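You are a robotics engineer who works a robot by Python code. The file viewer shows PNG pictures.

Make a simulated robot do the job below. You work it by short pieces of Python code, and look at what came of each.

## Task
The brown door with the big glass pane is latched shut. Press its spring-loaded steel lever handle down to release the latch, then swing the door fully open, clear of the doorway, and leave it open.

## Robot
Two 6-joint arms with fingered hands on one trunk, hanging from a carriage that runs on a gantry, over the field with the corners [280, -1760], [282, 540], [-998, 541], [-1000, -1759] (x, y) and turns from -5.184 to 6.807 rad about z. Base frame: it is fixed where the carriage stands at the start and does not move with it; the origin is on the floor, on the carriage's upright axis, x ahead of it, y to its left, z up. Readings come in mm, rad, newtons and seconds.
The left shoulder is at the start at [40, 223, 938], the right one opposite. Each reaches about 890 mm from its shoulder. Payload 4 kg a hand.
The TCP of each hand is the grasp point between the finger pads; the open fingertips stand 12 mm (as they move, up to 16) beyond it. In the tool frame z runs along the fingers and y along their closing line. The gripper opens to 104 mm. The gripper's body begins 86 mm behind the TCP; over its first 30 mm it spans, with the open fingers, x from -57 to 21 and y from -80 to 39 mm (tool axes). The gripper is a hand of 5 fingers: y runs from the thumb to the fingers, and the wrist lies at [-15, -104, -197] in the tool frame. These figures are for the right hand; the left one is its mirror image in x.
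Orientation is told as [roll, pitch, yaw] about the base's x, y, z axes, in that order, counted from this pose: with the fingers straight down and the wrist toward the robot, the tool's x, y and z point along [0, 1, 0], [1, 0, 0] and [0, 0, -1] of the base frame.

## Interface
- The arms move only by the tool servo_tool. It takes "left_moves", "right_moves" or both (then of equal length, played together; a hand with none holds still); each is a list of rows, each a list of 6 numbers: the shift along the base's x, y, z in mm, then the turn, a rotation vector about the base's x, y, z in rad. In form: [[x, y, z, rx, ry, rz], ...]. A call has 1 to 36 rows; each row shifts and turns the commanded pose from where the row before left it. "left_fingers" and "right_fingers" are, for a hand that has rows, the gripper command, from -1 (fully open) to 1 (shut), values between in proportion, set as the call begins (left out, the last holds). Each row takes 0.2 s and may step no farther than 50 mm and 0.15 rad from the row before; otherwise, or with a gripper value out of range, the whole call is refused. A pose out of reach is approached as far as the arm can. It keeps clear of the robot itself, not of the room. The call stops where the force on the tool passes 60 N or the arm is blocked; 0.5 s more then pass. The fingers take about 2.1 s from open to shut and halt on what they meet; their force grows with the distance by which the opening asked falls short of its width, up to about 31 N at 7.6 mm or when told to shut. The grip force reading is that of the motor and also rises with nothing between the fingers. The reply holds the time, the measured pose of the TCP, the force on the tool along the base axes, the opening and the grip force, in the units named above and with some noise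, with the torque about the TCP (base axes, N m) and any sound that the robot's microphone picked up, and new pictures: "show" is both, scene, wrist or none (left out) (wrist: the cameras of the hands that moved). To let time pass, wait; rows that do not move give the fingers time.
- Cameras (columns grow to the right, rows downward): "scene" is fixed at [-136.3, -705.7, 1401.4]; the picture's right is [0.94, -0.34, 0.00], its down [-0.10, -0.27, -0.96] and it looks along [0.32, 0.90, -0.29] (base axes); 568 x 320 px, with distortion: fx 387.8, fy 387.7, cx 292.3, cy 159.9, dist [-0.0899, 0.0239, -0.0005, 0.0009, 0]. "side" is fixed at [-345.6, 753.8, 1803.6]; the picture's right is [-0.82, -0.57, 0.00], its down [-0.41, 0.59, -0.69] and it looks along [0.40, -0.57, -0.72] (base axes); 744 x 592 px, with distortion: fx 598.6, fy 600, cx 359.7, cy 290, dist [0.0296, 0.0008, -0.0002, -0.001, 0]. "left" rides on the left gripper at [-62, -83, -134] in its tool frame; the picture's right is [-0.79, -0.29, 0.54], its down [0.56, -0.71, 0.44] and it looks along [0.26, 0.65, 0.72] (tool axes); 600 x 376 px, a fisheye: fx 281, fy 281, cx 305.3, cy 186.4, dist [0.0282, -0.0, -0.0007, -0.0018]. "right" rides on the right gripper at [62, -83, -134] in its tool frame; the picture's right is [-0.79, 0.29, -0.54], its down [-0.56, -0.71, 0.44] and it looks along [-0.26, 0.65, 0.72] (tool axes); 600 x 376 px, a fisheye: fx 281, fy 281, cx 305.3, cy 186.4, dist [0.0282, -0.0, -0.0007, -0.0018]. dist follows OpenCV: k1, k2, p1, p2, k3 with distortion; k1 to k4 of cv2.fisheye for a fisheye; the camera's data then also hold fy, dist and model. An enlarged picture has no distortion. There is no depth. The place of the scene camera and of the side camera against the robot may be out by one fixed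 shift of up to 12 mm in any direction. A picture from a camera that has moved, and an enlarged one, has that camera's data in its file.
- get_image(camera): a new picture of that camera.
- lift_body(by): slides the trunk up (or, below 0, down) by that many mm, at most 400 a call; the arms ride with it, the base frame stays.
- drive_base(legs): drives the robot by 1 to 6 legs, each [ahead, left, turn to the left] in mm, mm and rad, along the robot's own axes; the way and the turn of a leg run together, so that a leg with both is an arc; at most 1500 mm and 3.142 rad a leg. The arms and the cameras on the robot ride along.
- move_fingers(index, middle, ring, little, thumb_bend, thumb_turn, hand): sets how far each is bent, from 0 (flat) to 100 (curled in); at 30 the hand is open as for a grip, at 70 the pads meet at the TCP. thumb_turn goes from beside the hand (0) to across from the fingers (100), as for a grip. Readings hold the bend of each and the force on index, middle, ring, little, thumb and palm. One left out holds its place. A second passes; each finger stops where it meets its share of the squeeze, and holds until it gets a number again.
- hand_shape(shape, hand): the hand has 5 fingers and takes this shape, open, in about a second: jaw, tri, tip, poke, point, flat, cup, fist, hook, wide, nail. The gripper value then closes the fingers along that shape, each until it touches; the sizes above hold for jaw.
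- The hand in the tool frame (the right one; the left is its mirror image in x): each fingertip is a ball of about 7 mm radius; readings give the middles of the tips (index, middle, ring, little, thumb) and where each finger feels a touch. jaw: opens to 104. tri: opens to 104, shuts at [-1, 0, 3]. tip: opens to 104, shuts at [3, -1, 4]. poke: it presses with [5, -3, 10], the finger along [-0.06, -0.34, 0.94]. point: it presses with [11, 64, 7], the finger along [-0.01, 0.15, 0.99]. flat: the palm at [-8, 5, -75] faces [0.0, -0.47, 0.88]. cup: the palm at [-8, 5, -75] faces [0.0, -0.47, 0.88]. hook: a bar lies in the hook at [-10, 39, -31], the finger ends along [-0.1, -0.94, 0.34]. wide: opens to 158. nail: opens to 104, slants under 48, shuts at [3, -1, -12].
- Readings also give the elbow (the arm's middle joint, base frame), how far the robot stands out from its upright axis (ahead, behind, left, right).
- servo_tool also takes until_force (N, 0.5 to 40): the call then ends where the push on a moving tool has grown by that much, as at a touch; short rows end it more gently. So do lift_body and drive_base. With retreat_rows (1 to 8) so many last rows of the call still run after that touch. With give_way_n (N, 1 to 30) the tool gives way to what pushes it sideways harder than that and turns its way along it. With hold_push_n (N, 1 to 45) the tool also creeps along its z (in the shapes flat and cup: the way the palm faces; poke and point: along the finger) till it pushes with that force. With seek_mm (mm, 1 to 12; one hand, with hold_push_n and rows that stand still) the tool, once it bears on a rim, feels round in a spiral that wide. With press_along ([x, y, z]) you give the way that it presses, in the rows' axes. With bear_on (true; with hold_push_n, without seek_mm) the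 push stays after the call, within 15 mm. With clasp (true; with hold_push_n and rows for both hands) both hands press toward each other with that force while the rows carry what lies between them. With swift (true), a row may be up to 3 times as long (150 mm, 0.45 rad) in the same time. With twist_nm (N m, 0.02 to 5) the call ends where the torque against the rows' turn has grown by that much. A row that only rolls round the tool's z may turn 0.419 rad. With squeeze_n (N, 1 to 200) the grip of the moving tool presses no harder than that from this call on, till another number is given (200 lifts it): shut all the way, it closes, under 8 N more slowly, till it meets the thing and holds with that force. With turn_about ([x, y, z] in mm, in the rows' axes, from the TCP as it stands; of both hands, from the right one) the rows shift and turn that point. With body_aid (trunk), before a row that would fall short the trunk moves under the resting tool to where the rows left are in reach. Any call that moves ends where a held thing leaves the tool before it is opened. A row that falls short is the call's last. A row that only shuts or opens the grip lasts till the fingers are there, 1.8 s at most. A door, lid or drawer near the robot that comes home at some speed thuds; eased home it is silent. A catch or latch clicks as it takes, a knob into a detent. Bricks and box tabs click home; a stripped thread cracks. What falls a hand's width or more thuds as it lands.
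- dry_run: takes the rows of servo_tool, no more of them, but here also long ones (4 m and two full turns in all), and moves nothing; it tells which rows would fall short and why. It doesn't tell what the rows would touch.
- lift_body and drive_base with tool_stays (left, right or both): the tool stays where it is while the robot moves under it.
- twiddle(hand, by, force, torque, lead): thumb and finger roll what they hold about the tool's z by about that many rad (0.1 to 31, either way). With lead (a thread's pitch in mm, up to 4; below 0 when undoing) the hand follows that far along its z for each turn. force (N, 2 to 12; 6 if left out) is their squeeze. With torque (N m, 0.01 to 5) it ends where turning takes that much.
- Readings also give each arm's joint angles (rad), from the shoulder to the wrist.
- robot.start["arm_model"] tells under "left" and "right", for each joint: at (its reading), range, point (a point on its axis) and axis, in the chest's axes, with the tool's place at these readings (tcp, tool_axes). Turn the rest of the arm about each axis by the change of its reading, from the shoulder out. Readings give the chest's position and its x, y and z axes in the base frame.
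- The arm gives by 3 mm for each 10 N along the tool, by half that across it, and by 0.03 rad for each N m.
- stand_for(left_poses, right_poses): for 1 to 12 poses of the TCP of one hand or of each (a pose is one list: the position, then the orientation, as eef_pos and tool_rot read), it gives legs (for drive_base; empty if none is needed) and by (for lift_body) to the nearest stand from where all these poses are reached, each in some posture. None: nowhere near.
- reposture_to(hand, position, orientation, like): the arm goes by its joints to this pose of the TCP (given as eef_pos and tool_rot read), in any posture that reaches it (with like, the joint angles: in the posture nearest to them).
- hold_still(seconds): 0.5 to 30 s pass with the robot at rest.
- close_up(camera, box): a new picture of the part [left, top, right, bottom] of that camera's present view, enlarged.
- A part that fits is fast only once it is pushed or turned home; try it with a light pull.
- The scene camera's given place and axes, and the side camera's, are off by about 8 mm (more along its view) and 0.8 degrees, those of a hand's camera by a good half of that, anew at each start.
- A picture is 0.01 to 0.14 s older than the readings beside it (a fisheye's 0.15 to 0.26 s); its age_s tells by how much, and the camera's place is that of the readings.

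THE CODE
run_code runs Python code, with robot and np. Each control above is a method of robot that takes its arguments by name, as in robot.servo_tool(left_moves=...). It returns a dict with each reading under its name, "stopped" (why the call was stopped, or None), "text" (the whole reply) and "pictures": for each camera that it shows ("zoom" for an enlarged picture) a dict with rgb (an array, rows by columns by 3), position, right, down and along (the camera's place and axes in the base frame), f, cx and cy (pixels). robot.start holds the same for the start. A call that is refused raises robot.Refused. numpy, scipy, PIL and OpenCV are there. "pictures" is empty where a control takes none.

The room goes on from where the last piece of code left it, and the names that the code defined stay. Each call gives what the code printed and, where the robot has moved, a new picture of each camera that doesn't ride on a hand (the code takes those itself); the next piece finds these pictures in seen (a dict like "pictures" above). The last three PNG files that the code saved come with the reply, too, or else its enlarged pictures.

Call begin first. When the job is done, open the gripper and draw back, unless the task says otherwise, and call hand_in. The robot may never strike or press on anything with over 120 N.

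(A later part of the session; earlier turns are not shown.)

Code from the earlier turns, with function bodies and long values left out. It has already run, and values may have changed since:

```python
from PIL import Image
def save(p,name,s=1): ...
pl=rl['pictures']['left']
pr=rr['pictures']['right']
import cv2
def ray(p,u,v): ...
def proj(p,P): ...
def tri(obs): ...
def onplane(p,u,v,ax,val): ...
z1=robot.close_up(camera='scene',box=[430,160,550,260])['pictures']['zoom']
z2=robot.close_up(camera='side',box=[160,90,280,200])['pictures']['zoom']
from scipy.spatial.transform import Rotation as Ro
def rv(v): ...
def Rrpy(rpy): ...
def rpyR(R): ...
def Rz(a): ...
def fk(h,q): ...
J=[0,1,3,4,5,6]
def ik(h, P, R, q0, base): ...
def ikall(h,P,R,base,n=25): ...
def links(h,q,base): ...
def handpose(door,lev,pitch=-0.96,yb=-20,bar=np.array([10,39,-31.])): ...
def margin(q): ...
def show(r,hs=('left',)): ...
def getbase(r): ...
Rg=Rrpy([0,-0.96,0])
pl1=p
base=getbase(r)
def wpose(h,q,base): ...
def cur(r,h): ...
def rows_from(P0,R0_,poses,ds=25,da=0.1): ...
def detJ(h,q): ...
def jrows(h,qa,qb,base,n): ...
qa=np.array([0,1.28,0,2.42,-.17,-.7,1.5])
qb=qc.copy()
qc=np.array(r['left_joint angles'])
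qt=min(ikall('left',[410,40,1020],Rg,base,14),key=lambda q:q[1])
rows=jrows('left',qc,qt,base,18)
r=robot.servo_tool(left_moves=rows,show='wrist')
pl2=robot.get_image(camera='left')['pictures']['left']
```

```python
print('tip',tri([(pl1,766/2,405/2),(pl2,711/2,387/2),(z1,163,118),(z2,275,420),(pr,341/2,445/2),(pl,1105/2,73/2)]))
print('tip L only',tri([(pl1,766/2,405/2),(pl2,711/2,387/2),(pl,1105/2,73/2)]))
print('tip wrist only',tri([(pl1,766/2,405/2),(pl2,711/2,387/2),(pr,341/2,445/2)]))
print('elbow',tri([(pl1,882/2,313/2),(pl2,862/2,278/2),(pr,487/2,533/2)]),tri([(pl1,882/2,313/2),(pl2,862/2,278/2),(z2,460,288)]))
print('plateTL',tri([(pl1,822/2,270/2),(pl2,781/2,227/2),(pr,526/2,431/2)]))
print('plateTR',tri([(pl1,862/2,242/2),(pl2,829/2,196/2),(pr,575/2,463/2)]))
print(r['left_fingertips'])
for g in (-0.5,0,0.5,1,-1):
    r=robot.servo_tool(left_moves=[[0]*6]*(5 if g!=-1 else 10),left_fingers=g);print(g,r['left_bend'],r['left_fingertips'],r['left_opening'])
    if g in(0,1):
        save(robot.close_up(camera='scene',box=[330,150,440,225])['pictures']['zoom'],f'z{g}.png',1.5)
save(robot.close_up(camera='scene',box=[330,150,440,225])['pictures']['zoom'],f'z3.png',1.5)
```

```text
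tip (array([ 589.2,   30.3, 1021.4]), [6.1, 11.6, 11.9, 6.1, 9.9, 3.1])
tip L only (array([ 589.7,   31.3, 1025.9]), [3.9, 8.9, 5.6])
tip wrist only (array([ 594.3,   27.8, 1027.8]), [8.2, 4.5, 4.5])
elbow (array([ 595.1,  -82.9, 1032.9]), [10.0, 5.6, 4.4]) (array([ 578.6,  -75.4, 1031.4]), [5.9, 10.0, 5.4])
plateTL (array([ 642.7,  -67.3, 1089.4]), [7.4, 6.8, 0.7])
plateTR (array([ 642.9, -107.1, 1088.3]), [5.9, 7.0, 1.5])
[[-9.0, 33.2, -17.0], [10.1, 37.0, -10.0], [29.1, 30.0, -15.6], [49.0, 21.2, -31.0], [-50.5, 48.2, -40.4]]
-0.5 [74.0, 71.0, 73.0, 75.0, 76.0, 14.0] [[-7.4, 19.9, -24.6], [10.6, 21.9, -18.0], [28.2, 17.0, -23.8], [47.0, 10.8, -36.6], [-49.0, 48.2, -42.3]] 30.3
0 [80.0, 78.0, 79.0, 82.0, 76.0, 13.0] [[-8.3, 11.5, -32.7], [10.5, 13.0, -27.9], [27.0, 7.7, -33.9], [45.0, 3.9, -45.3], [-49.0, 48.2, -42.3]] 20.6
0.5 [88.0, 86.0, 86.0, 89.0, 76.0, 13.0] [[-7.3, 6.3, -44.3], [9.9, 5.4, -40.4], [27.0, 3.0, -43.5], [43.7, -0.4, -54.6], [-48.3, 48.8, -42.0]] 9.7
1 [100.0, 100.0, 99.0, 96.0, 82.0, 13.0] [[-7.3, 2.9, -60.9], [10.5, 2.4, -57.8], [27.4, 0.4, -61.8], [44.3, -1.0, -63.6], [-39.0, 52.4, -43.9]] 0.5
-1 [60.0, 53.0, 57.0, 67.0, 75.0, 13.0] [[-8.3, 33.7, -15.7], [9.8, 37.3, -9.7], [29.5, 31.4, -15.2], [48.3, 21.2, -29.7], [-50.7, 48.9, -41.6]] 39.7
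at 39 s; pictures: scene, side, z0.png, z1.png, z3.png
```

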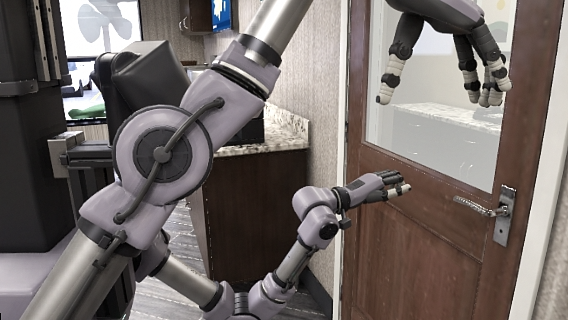

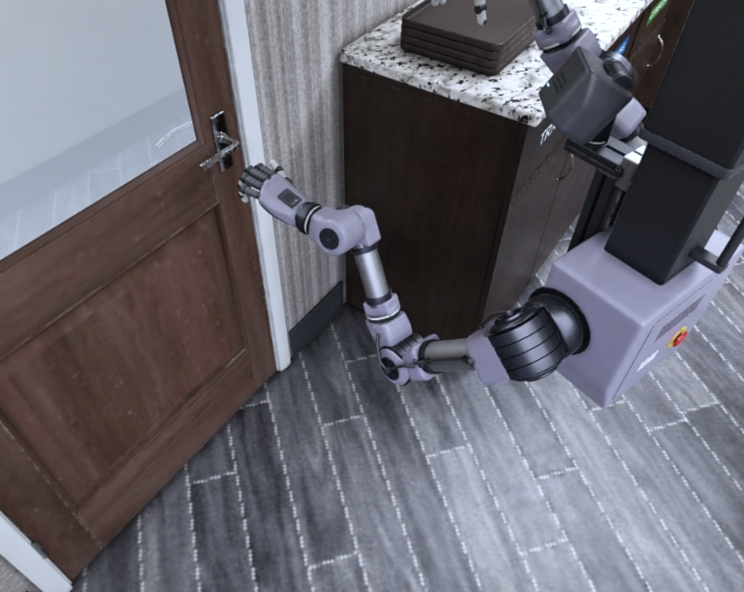

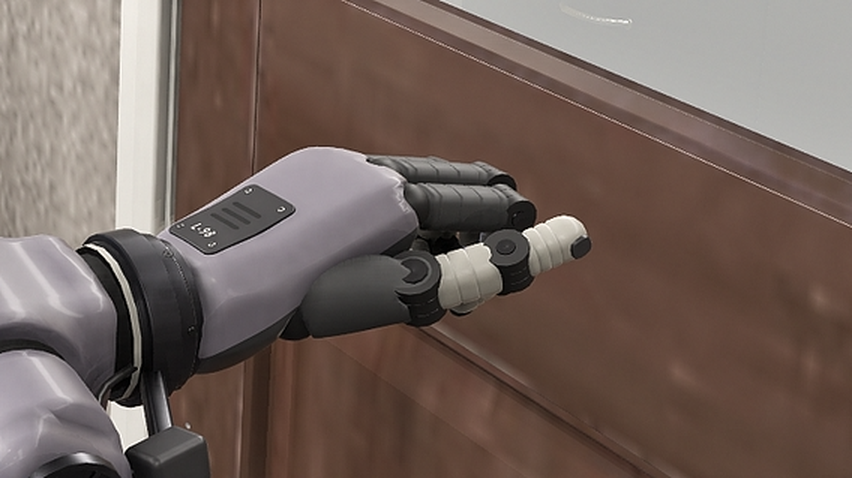

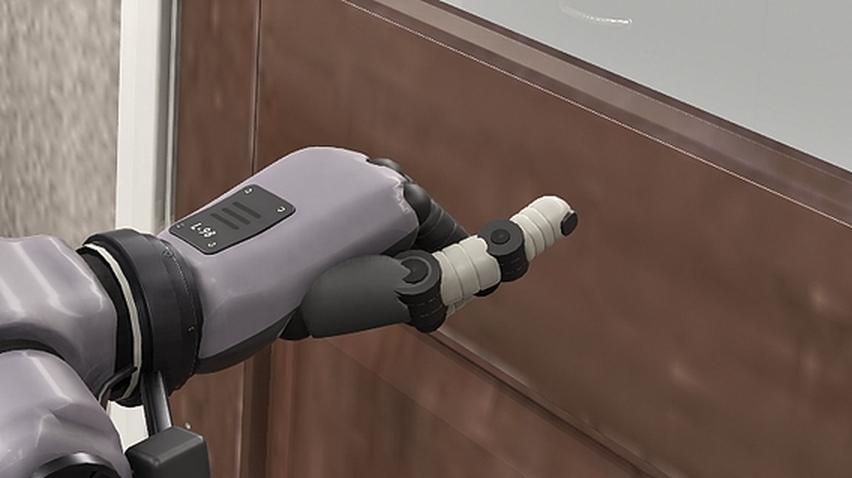

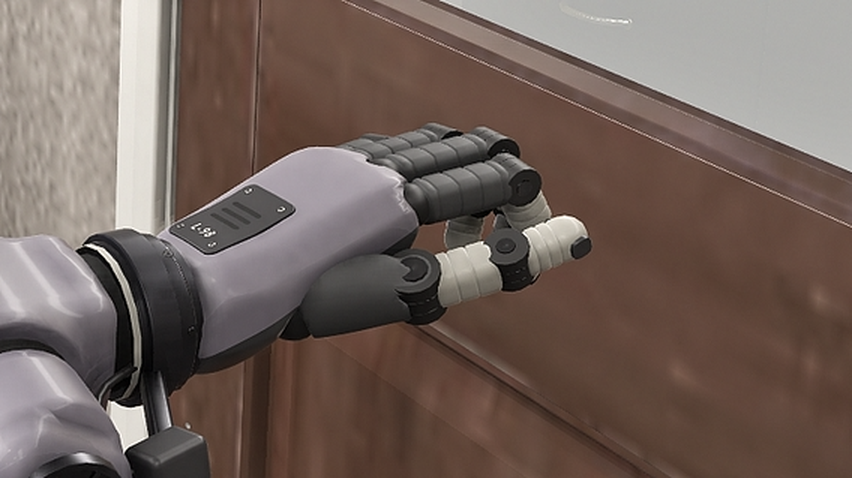

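```python
r=robot.move_fingers(hand='left',thumb_turn=100,thumb_bend=30);r=robot.hold_still(seconds=0.7);print(r['left_bend'],r['left_fingertips'])
save(robot.close_up(camera='scene',box=[330,150,440,225])['pictures']['zoom'],f'z1.png',1.5)
for b in (50,60,70,80,90):
    r=robot.move_fingers(hand='left',index=b,middle=b,ring=b,little=b);print(b,r['left_bend'],r['left_fingertips'])
    if b in (60,80): save(robot.close_up(camera='scene',box=[330,150,440,225])['pictures']['zoom'],f'z{b}.png',1.5)
```

```text
[60.0, 53.0, 57.0, 67.0, 35.0, 84.0] [[-8.3, 33.7, -15.7], [9.8, 37.3, -9.7], [29.5, 31.4, -15.2], [48.3, 21.2, -29.7], [-20.6, -60.6, -0.7]]
50 [67.0, 50.0, 53.0, 69.0, 35.0, 98.0] [[-7.3, 19.2, -4.6], [10.2, 32.5, 4.5], [28.6, 30.1, -2.3], [45.9, 15.0, -19.2], [-0.2, -58.2, 1.5]]
60 [62.0, 60.0, 60.0, 61.0, 35.0, 98.0] [[-7.3, 17.5, 3.1], [9.8, 20.2, 3.6], [27.7, 20.6, 0.1], [47.4, 21.3, -12.3], [-0.2, -58.2, 1.5]]
70 [70.0, 70.0, 70.0, 70.0, 35.0, 98.0] [[-6.4, 7.4, 4.0], [9.8, 7.6, 4.0], [25.9, 6.2, -0.2], [44.8, 9.2, -11.8], [-0.2, -58.2, 1.5]]
80 [77.0, 80.0, 80.0, 79.0, 36.0, 98.0] [[-4.9, -8.6, -7.4], [10.2, -10.5, -15.5], [25.5, -10.7, -18.4], [40.9, -9.7, -25.4], [-0.2, -58.2, 1.5]]
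90 [86.0, 90.0, 90.0, 89.0, 35.0, 98.0] [[-4.9, -17.0, -28.2], [9.6, -13.9, -38.9], [25.6, -17.0, -44.2], [39.6, -18.1, -47.2], [0.1, -59.8, 1.4]]
at 47 s; pictures: scene, side, z1.png, z60.png, z80.png
```

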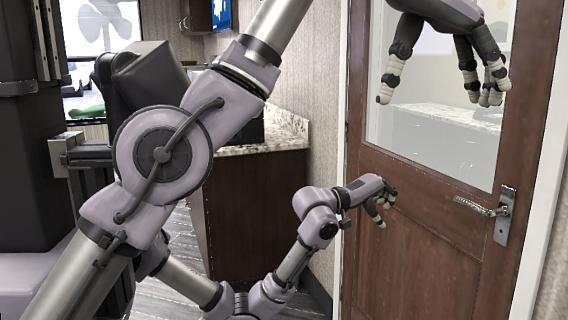

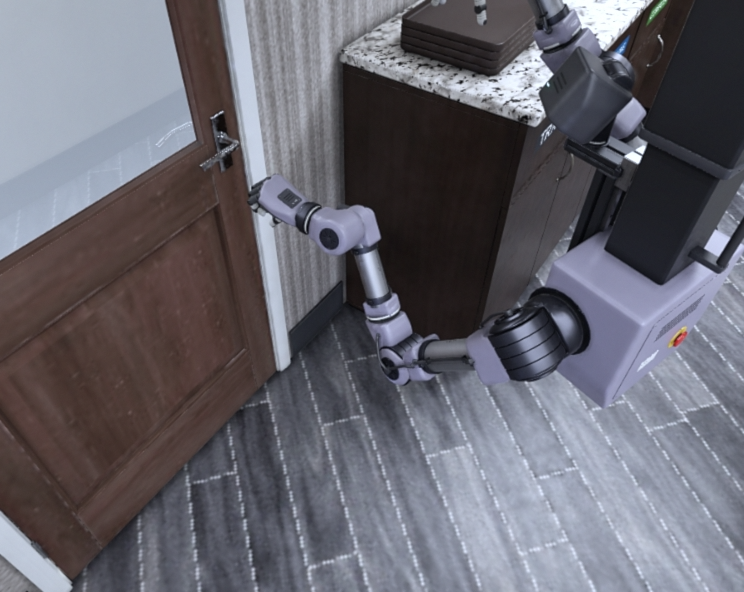

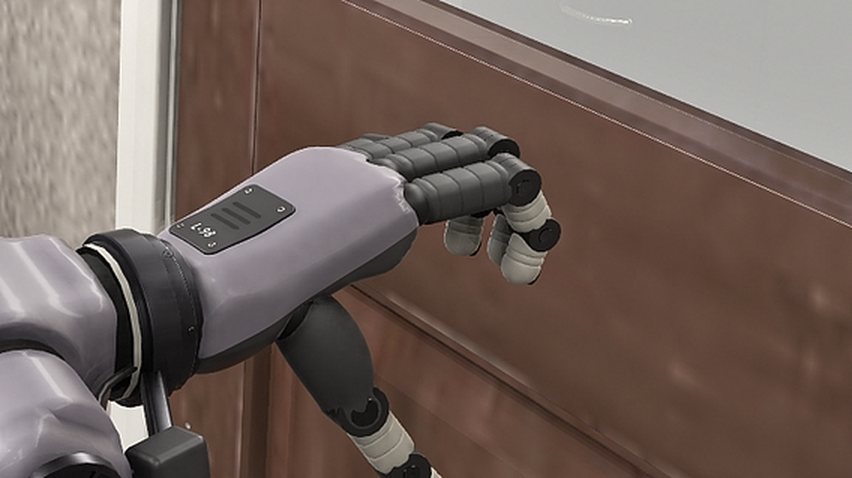

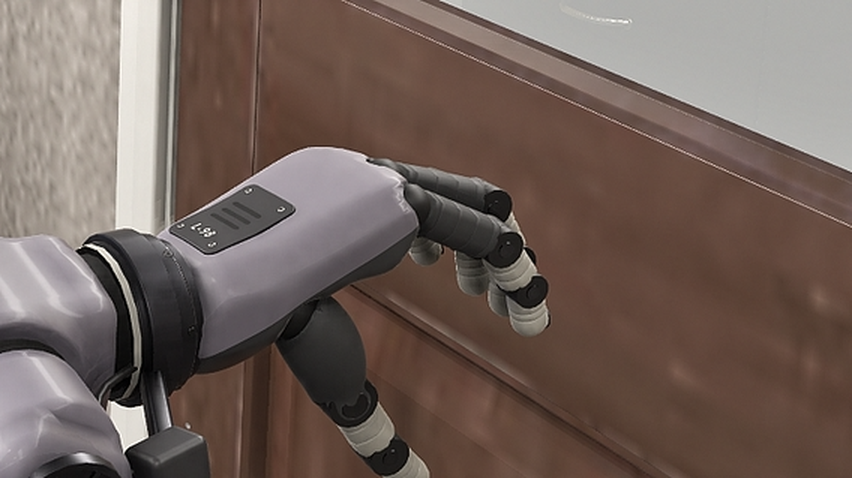

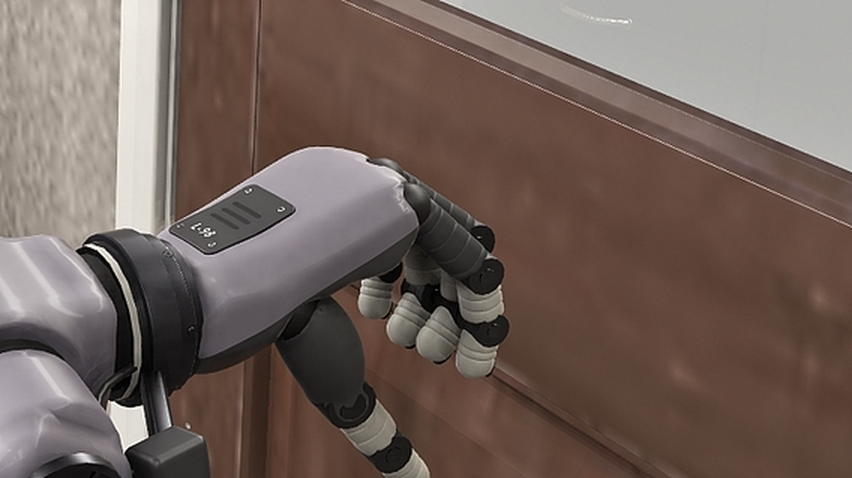

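```python
r=robot.move_fingers(hand='left',index=78,middle=78,ring=78,little=74,thumb_bend=5);r=robot.hold_still(seconds=1);print(r['left_bend'],r['left_fingertips'])
zz=robot.close_up(camera='scene',box=[340,165,440,240])['pictures']['zoom']
P,R=cur(r,'left')
im=cv2.resize(zz['rgb'],None,fx=2,fy=2,interpolation=cv2.INTER_CUBIC)
for t in r['left_fingertips']:
    w=P+R@np.array(t);print((w-P).round());u=proj(zz,w)*2;cv2.circle(im,tuple(int(x) for x in u),5,(255,0,0),-1)
for dx in range(-80,41,20):
    for dz in range(-80,81,20):
        u=proj(zz,P+[dx,-8,dz])*2;cv2.circle(im,tuple(int(x) for x in u),4 if (dx,dz)==(0,0) else 2,(0,255,0),-1)
Image.fromarray(im).save('z1.png')
pl3=robot.get_image(camera='left')['pictures']['left']
im=cv2.resize(pl3['rgb'],None,fx=2,fy=2,interpolation=cv2.INTER_CUBIC)
for t in r['left_fingertips']:
    u=proj(pl3,P+R@np.array(t))*2;cv2.circle(im,tuple(int(x) for x in u),4,(255,0,0),-1)
Image.fromarray(im).save('l.png')
```

```text
[78.0, 78.0, 78.0, 74.0, 6.0, 95.0] [[-5.6, -9.3, -9.9], [10.9, -7.7, -12.6], [25.3, -9.2, -14.8], [42.9, 0.0, -16.8], [-2.4, -76.3, -5.8]]
[-13.  -6.  -2.]
[-15.  11.   1.]
[-18.  25.   1.]
[-14.  43.   9.]
[-48.  -3. -59.]
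at 49 s; pictures: scene, side, z1.png, l.png
```

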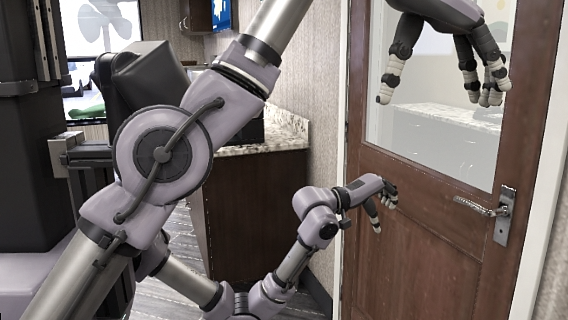

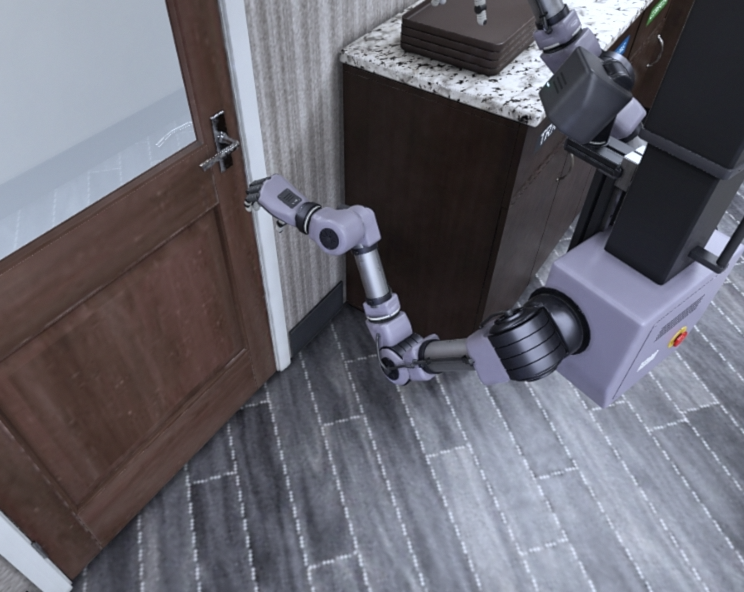

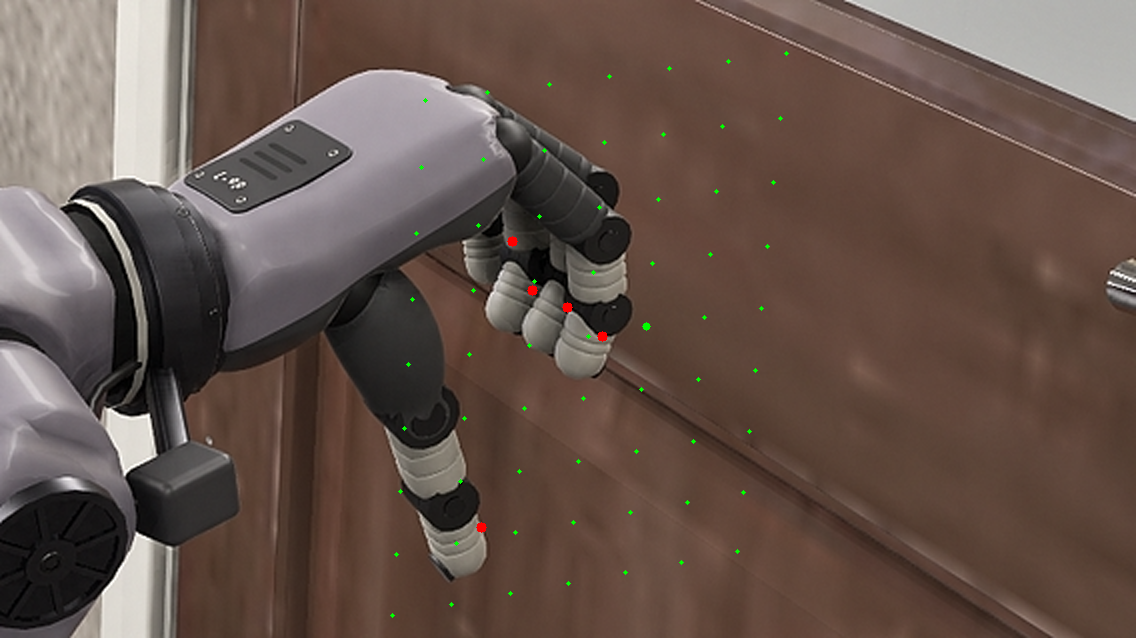

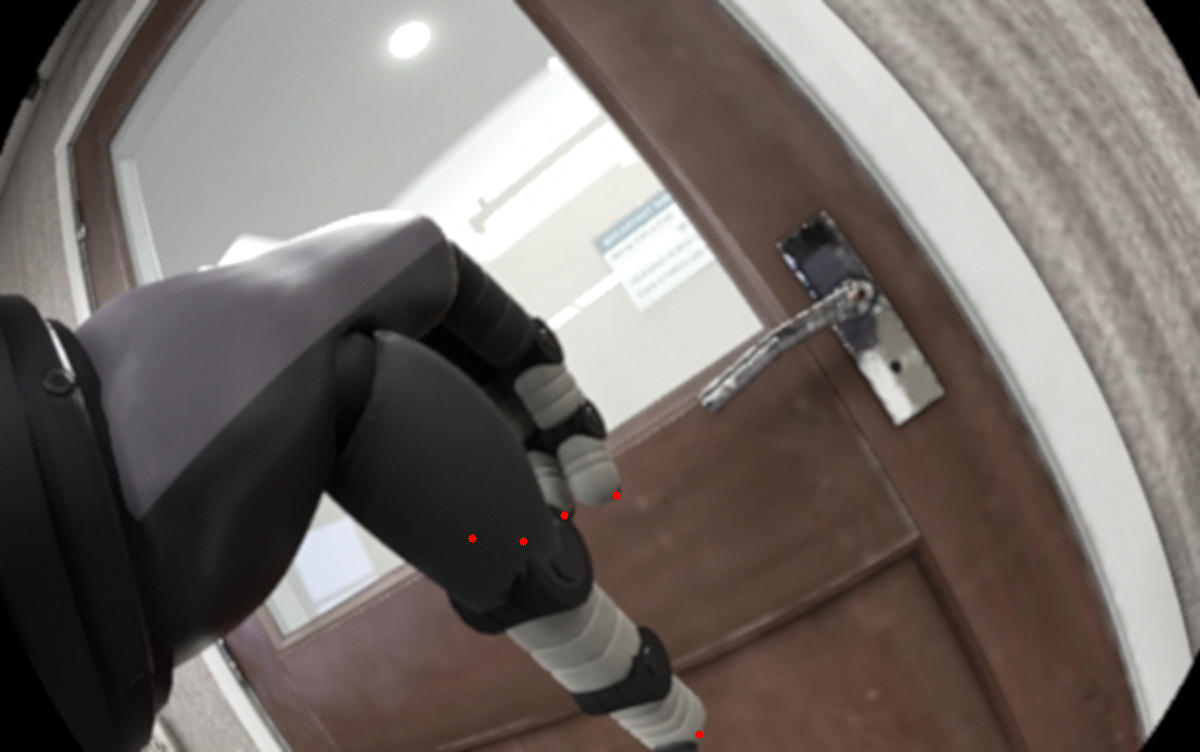

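```python
def goto(h,P,R,ds=20,da=0.08,**kw):
    global r
    r0=robot.hold_still(seconds=0.5) if kw.pop('fresh',False) else r
    rows=rows_from(*cur(r0,h),[(P,R)],ds,da)
    r=robot.servo_tool(**{h+'_moves':rows},**kw);show(r,(h,));return r
r=robot.move_fingers(hand='left',index=74,middle=74,ring=73,little=70);print(r['left_fingertips'])
goto('left',[410,20,1054],Rg)
r=robot.drive_base(legs=[[130,0,0]]);show(r)
goto('left',[555,-25,1054],Rg,ds=10)
r=robot.hold_still(seconds=0.6);show(r)
pl4=robot.get_image(camera='left')['pictures']['left'];save(pl4,'l.png',2)
za=robot.close_up(camera='scene',box=[410,160,530,250])['pictures']['zoom'];save(za,'z1.png',2)
zb=robot.close_up(camera='side',box=[170,90,310,210])['pictures']['zoom'];save(zb,'z2.png')
```

```text
[[-4.8, -2.0, -2.3], [10.0, -0.9, -4.2], [26.7, -0.6, -4.6], [45.3, 9.4, -12.7], [-2.4, -76.3, -5.8]]
t 50.6 stopped None base [-321.6, -109.7, -0.307] chest [-324.4, -110.9, 1037.2]
  left pos [409.8, 19.0, 1053.9] rot [-0.008, -0.96, 0.005] F [0.0, -0.4, 0.7] M [0.01, 0.02, 0.0] q [0.757, 0.045, 0.0, 1.92, -0.312, -1.1, 0.173] ff [0.0, 0.0, 0.0, 0.0, 0.1, 0.0] bend [74.0, 74.0, 73.0, 70.0, 6.0, 95.0]
t 52.2 stopped None base [-199.8, -150.5, -0.309] chest [-198.3, -149.3, 1038.1]
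  left pos [535.5, -19.7, 1052.7] rot [-0.007, -0.962, 0.004] F [-1.3, 0.1, -0.4] M [0.01, 0.04, 0.01] q [0.756, 0.045, 0.0, 1.92, -0.311, -1.098, 0.173] ff [0.0, 0.0, 0.1, 0.0, 0.0, 0.0] bend [74.0, 74.0, 73.0, 70.0, 5.0, 95.0]
t 53.2 stopped None base [-199.4, -150.6, -0.309] chest [-198.1, -149.3, 1038.1]
  left pos [552.9, -25.8, 1054.7] rot [-0.005, -0.959, 0.003] F [0.1, -0.2, 0.6] M [0.01, 0.04, 0.01] q [0.787, 0.045, 0.0, 1.841, -0.318, -1.052, 0.188] ff [0.0, 0.0, 0.0, 0.0, 0.1, 0.0] bend [74.0, 74.0, 73.0, 70.0, 5.0, 95.0]
t 53.8 stopped None base [-199.4, -150.6, -0.309] chest [-198.2, -149.3, 1038.1]
  left pos [553.0, -26.1, 1054.6] rot [-0.008, -0.96, 0.003] F [-0.1, 0.3, -0.1] M [-0.01, 0.01, -0.04] q [0.787, 0.044, 0.0, 1.84, -0.319, -1.051, 0.188] ff [0.1, 0.0, 0.0, 0.0, 0.1, 0.1] bend [74.0, 74.0, 73.0, 70.0, 5.0, 95.0]
at 54 s; pictures: scene, side, l.png, z1.png, z2.png
```

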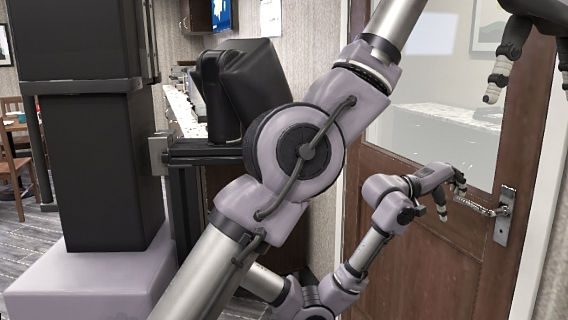

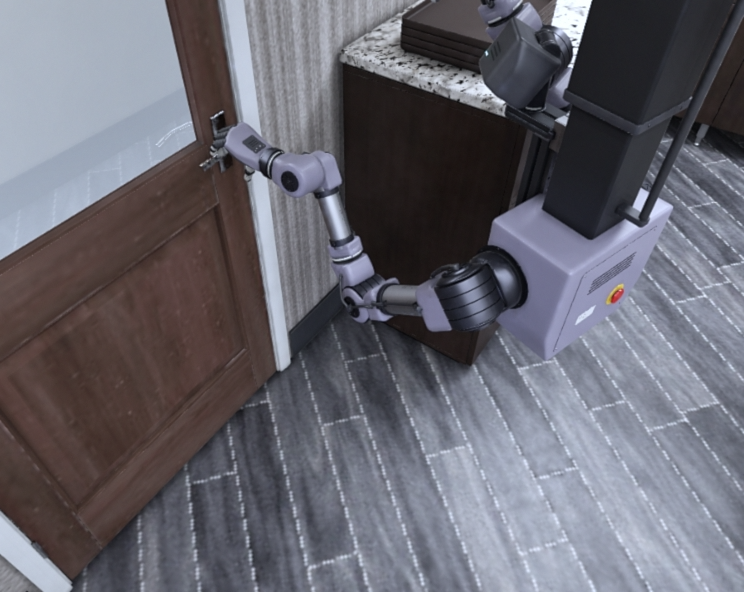

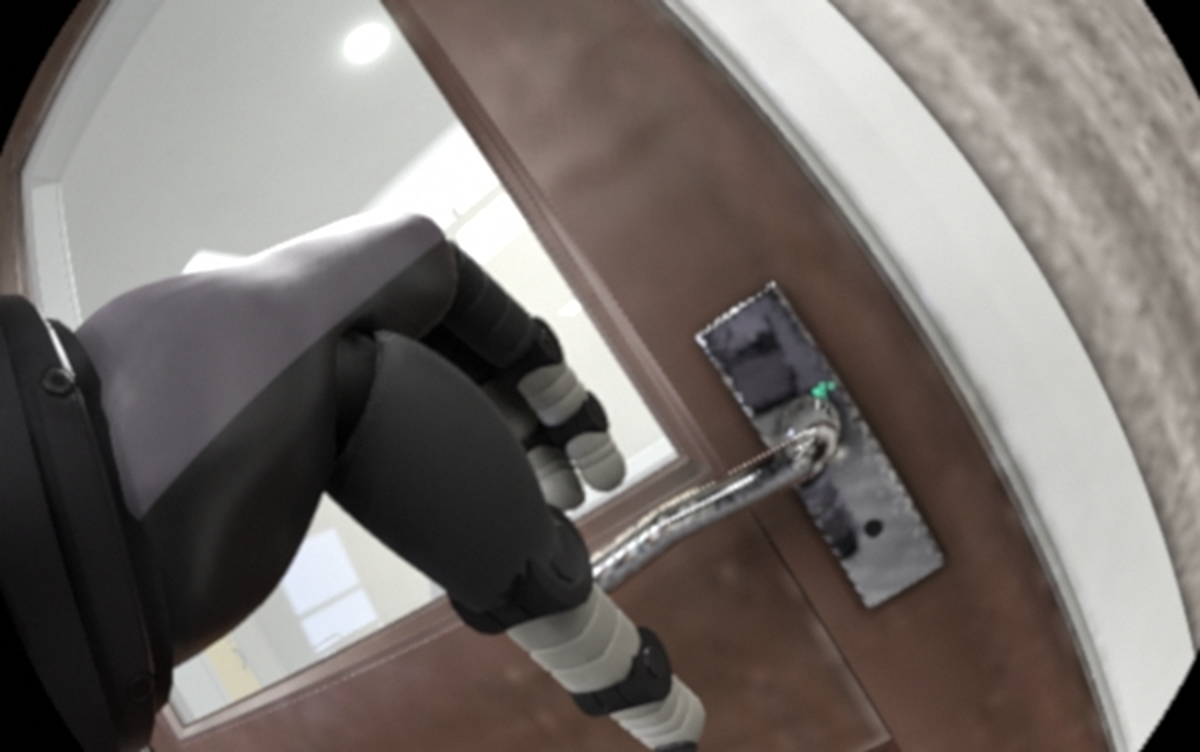

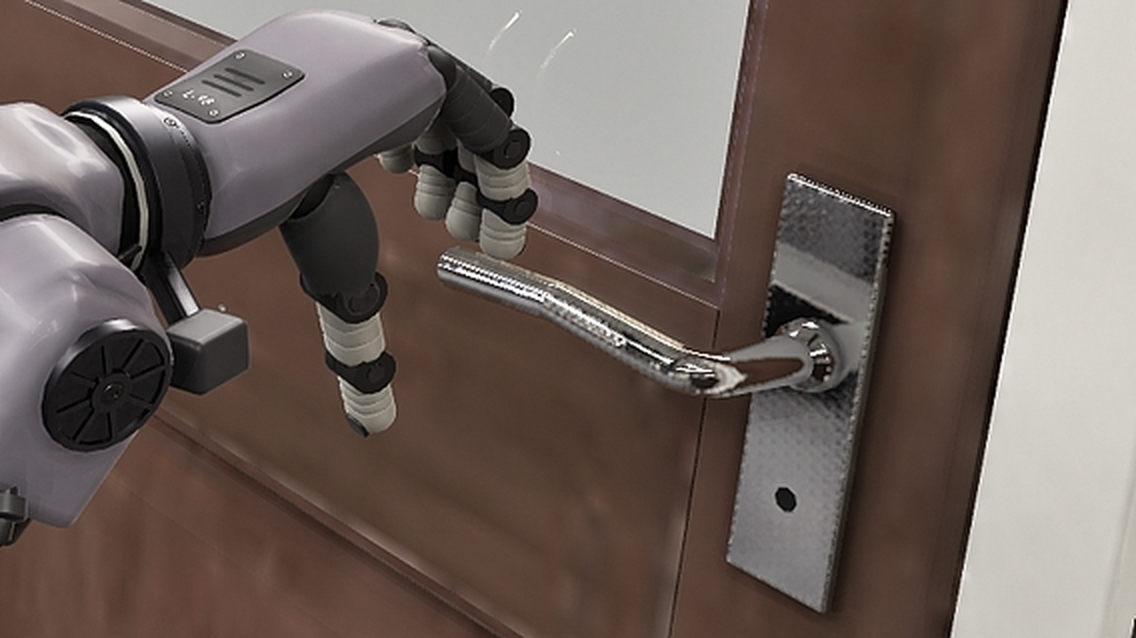

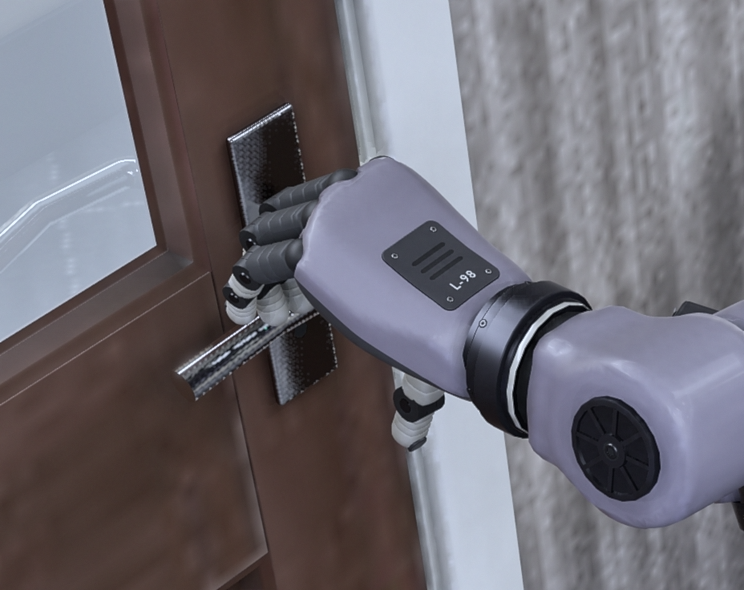

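```python
P,R=cur(r,'left');T=np.array([P+R@np.array(t) for t in r['left_fingertips']]);print(T)
print('thumb',tri([(za,371/2,412/2),(zb,410,436)]),'little',tri([(za,396/2,156/2),(zb,241,311)]))
for i in range(5): print(proj(za,T[i])*2,proj(zb,T[i]))
print('tip',tri([(za,444/2,266/2),(zb,185,385)]),'kink',tri([(za,548/2,297/2),(z2,378,346)]),'rose',tri([(za,812/2,355/2),(z2,385,253)]))
print('L: elbow',tri([(pl3,857/2,297/2),(pl4,800/2,457/2),(pr,487/2,533/2)]),'TL',tri([(pl3,777/2,244/2),(pl4,696/2,337/2)]),'TR',tri([(pl3,823/2,212/2),(pl4,774/2,283/2)]),'BL',tri([(pl3,898/2,426/2),(pl4,870/2,608/2)]),'BR',tri([(pl3,944/2,392/2),(pl4,945/2,563/2)]))
print('kink',tri([(pl3,768/2,345/2),(pl4,668/2,527/2)]))
```

```text
[[ 549.95  -30.89 1054.3 ]
 [ 549.08  -16.08 1056.23]
 [ 548.98    0.62 1056.62]
 [ 548.15   19.29 1069.38]
 [ 504.48  -28.6   995.43]]
thumb (array([505.5, -21.7, 988.6]), [1.2, 1.2]) little (array([ 547.4,   25.8, 1064.8]), [2.2, 2.2])
[516.22 230.84] [332.05 275.27]
[484.03 211.46] [309.97 287.32]
[450.11 194.52] [283.87 303.88]
[415.86 144.91] [250.61 299.35]
[386.87 400.34] [420.94 419.49]
tip (array([ 585.8,   34.1, 1013.7]), [3.7, 3.7]) kink (array([ 579.8,  -21.8, 1023. ]), [2.1, 2.1]) rose (array([ 637.1,  -83.5, 1017. ]), [1.0, 1.0])
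L: elbow (array([ 595.7,  -80.6, 1026.9]), [2.0, 7.2, 8.0]) TL (array([ 634.5,  -62.5, 1085. ]), [0.9, 0.9]) TR (array([ 644.3, -103.3, 1085.9]), [0.7, 0.7]) BL (array([644.9, -62.5, 935.2]), [1.4, 1.4]) BR (array([ 642.8, -102.6,  936.5]), [1.1, 1.1])
kink (array([ 592.5,  -19.1, 1031.1]), [0.8, 0.8])
at 54 s; pictures: none, as the robot has not moved
```

```python
goto('left',[560,-28,1060],Rg,ds=8)
goto('left',[615,-28,1060],Rg,ds=6,until_force=5)
if r['stopped'] is None:
    goto('left',[615,-28,1020],Rg,ds=5,until_force=4)
r=robot.hold_still(seconds=0.5);show(r)
def look():
    global za,zb,plx
    plx=robot.get_image(camera='left')['pictures']['left'];save(plx,'l.png',1.5)
    za=robot.close_up(camera='scene',box=[410,160,530,250])['pictures']['zoom'];save(za,'z1.png',1.7)
    zb=robot.close_up(camera='side',box=[170,90,310,210])['pictures']['zoom'];save(zb,'z2.png')
look()
```

```text
t 54.7 stopped None base [-199.4, -150.6, -0.309] chest [-198.2, -149.3, 1038.1]
  left pos [561.7, -28.3, 1059.5] rot [0.01, -0.962, -0.009] F [0.1, 0.8, 0.0] M [-0.01, 0.02, -0.02] q [0.812, 0.045, 0.0, 1.806, -0.319, -1.04, 0.182] ff [0.0, 0.0, 0.1, 0.0, 0.0, 0.0] bend [74.0, 74.0, 73.0, 70.0, 5.0, 95.0]
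t 57.3 stopped None base [-199.4, -150.6, -0.309] chest [-198.1, -149.3, 1038.1]
  left pos [615.5, -27.0, 1060.8] rot [-0.005, -0.956, 0.013] F [0.8, 0.2, -1.3] M [-0.01, 0.01, 0.0] q [0.904, 0.077, 0.0, 1.576, -0.325, -0.916, 0.246] ff [0.0, 0.0, 0.1, 0.1, 0.1, 0.0] bend [74.0, 74.0, 73.0, 70.0, 5.0, 95.0]
t 59.5 stopped None base [-199.4, -150.6, -0.309] chest [-198.3, -149.3, 1038.1]
  left pos [614.1, -28.1, 1019.7] rot [0.01, -0.961, -0.009] F [0.2, 0.0, 0.2] M [0.0, 0.0, -0.01] q [0.812, 0.08, 0.0, 1.585, -0.339, -0.834, 0.276] ff [0.0, 0.0, 0.0, 0.0, 0.0, 0.0] bend [74.0, 74.0, 73.0, 70.0, 5.0, 95.0]
t 60.0 stopped None base [-199.4, -150.6, -0.309] chest [-198.2, -149.3, 1038.1]
  left pos [614.2, -28.2, 1019.9] rot [0.01, -0.961, -0.009] F [0.3, 0.1, -0.4] M [0.01, 0.05, -0.03] q [0.812, 0.08, 0.0, 1.585, -0.339, -0.834, 0.276] ff [0.0, 0.1, 0.0, 0.0, 0.0, 0.1] bend [74.0, 74.0, 73.0, 70.0, 5.0, 95.0]
at 60 s; pictures: scene, side, l.png, z1.png, z2.png
```

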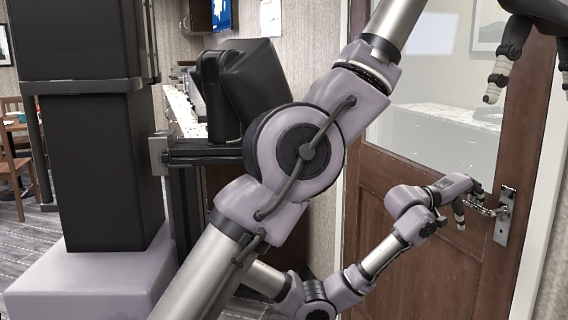

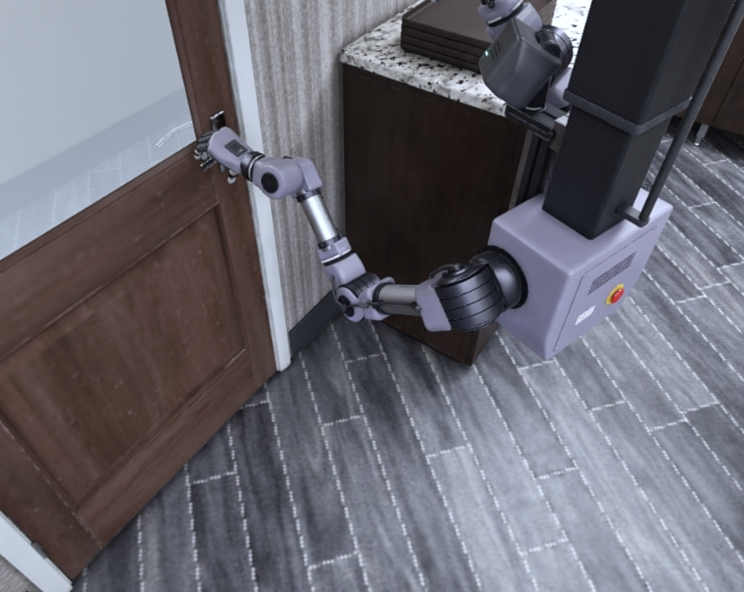

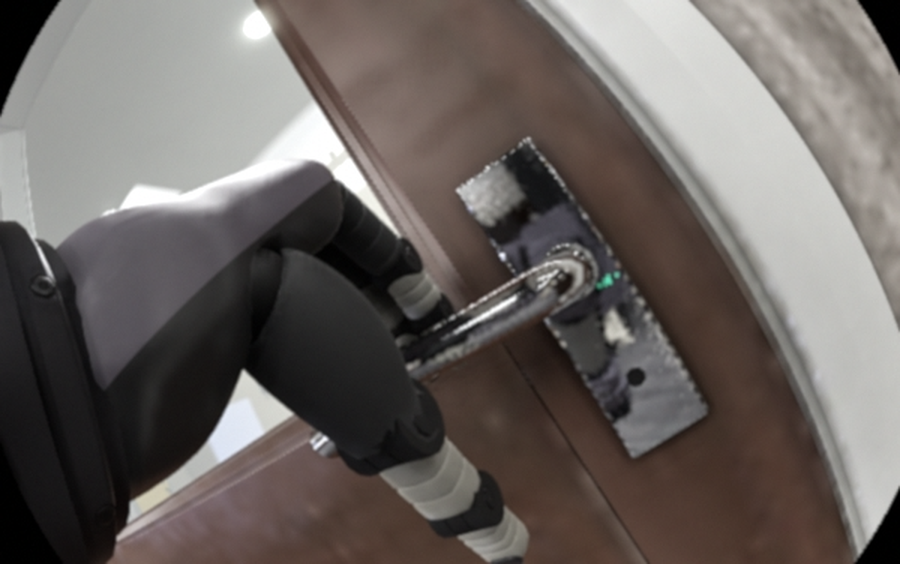

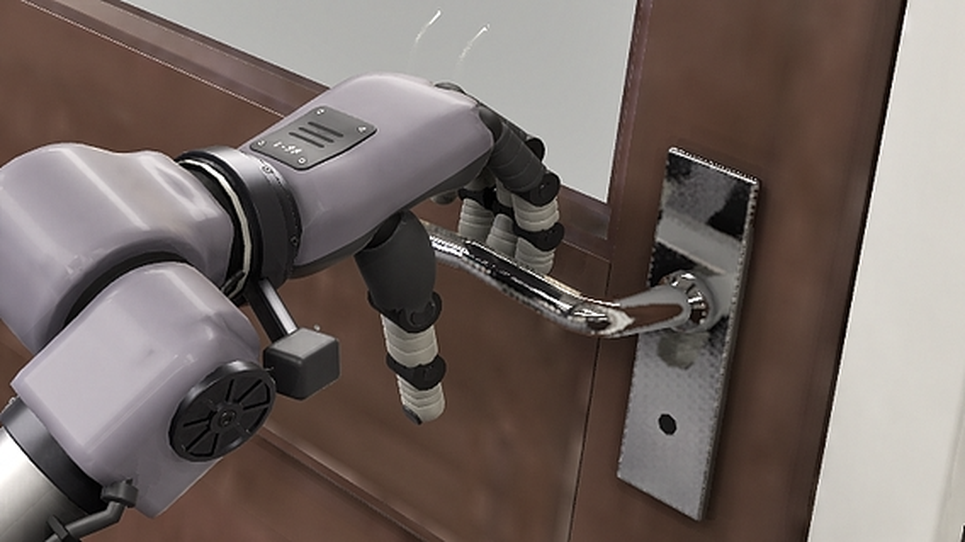

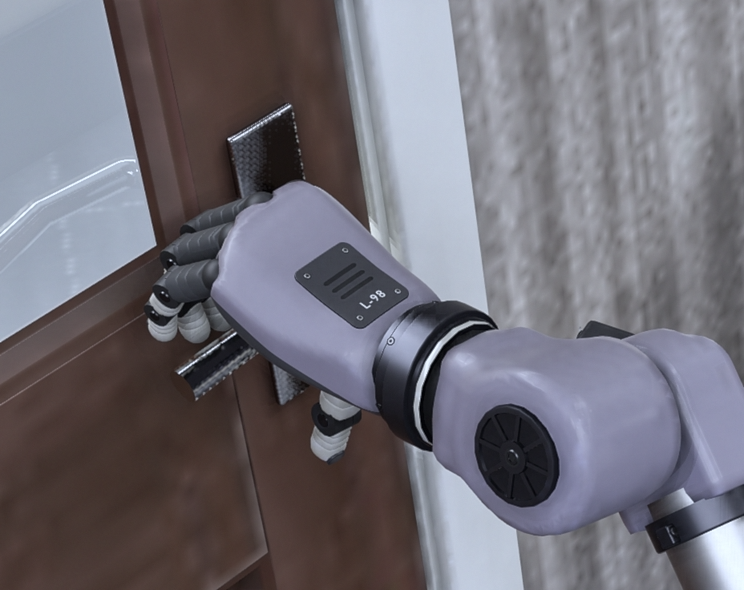

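```python
goto('left',[616,-26,980],Rg,ds=4,until_force=3)
r=robot.hold_still(seconds=0.5);show(r)
print([l for l in r['text'].split('\n') if 'touch' in l])
r=robot.move_fingers(hand='left',index=88,middle=88,ring=88,little=88);r=robot.hold_still(seconds=0.7);show(r);print(r['left_fingertips'])
print([l for l in r['text'].split('\n') if 'touch' in l])
look()
```

```text
t 63.1 stopped stopped in row 11 (left hand): the force on the tool changed by as much as was asked; the commanded pose now lies on the row's line, as far along as the tool got base [-199.4, -150.6, -0.309] chest [-197.8, -151.2, 1036.7]
  left pos [617.1, -25.3, 983.4] rot [-0.004, -0.954, 0.004] F [1.9, 0.7, 2.2] M [-0.03, 0.16, 0.04] q [0.74, 0.093, 0.0, 1.573, -0.36, -0.764, 0.332] ff [3.4, 0.0, 0.2, 0.0, 0.1, 0.0] bend [74.0, 74.0, 73.0, 68.0, 4.0, 95.0]
t 63.6 stopped None base [-199.4, -150.6, -0.309] chest [-197.9, -151.1, 1036.7]
  left pos [617.2, -25.2, 983.5] rot [-0.005, -0.953, 0.005] F [2.1, -1.3, 2.5] M [-0.01, 0.18, 0.05] q [0.74, 0.093, 0.0, 1.573, -0.36, -0.766, 0.332] ff [2.8, 0.0, 0.1, 0.2, 0.1, 0.0] bend [75.0, 74.0, 73.0, 70.0, 4.0, 95.0]
['left_touch: [[-9.0, 17.6, -47.5], -, -, -, -]']
t 65.6 stopped None base [-199.4, -150.6, -0.309] chest [-196.0, -149.9, 1038.9]
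  left pos [623.7, -25.6, 982.1] rot [-0.004, -0.948, -0.03] F [17.5, 3.2, 2.6] M [0.02, 0.44, -0.85] q [0.745, 0.106, 0.0, 1.566, -0.298, -0.761, 0.297] ff [0.1, 0.1, 0.8, 17.3, 0.0, 0.0] bend [78.0, 88.0, 88.0, 79.0, 4.0, 95.0]
[[-4.8, -9.9, -9.9], [10.0, -14.7, -34.7], [25.6, -16.8, -39.8], [40.9, -11.3, -25.2], [-2.4, -76.3, -5.8]]
['left_touch: [-, -, [27.4, 0.6, -37.1], [45.3, 2.2, -35.3], -]']
at 66 s; pictures: scene, side, l.png, z1.png, z2.png
```

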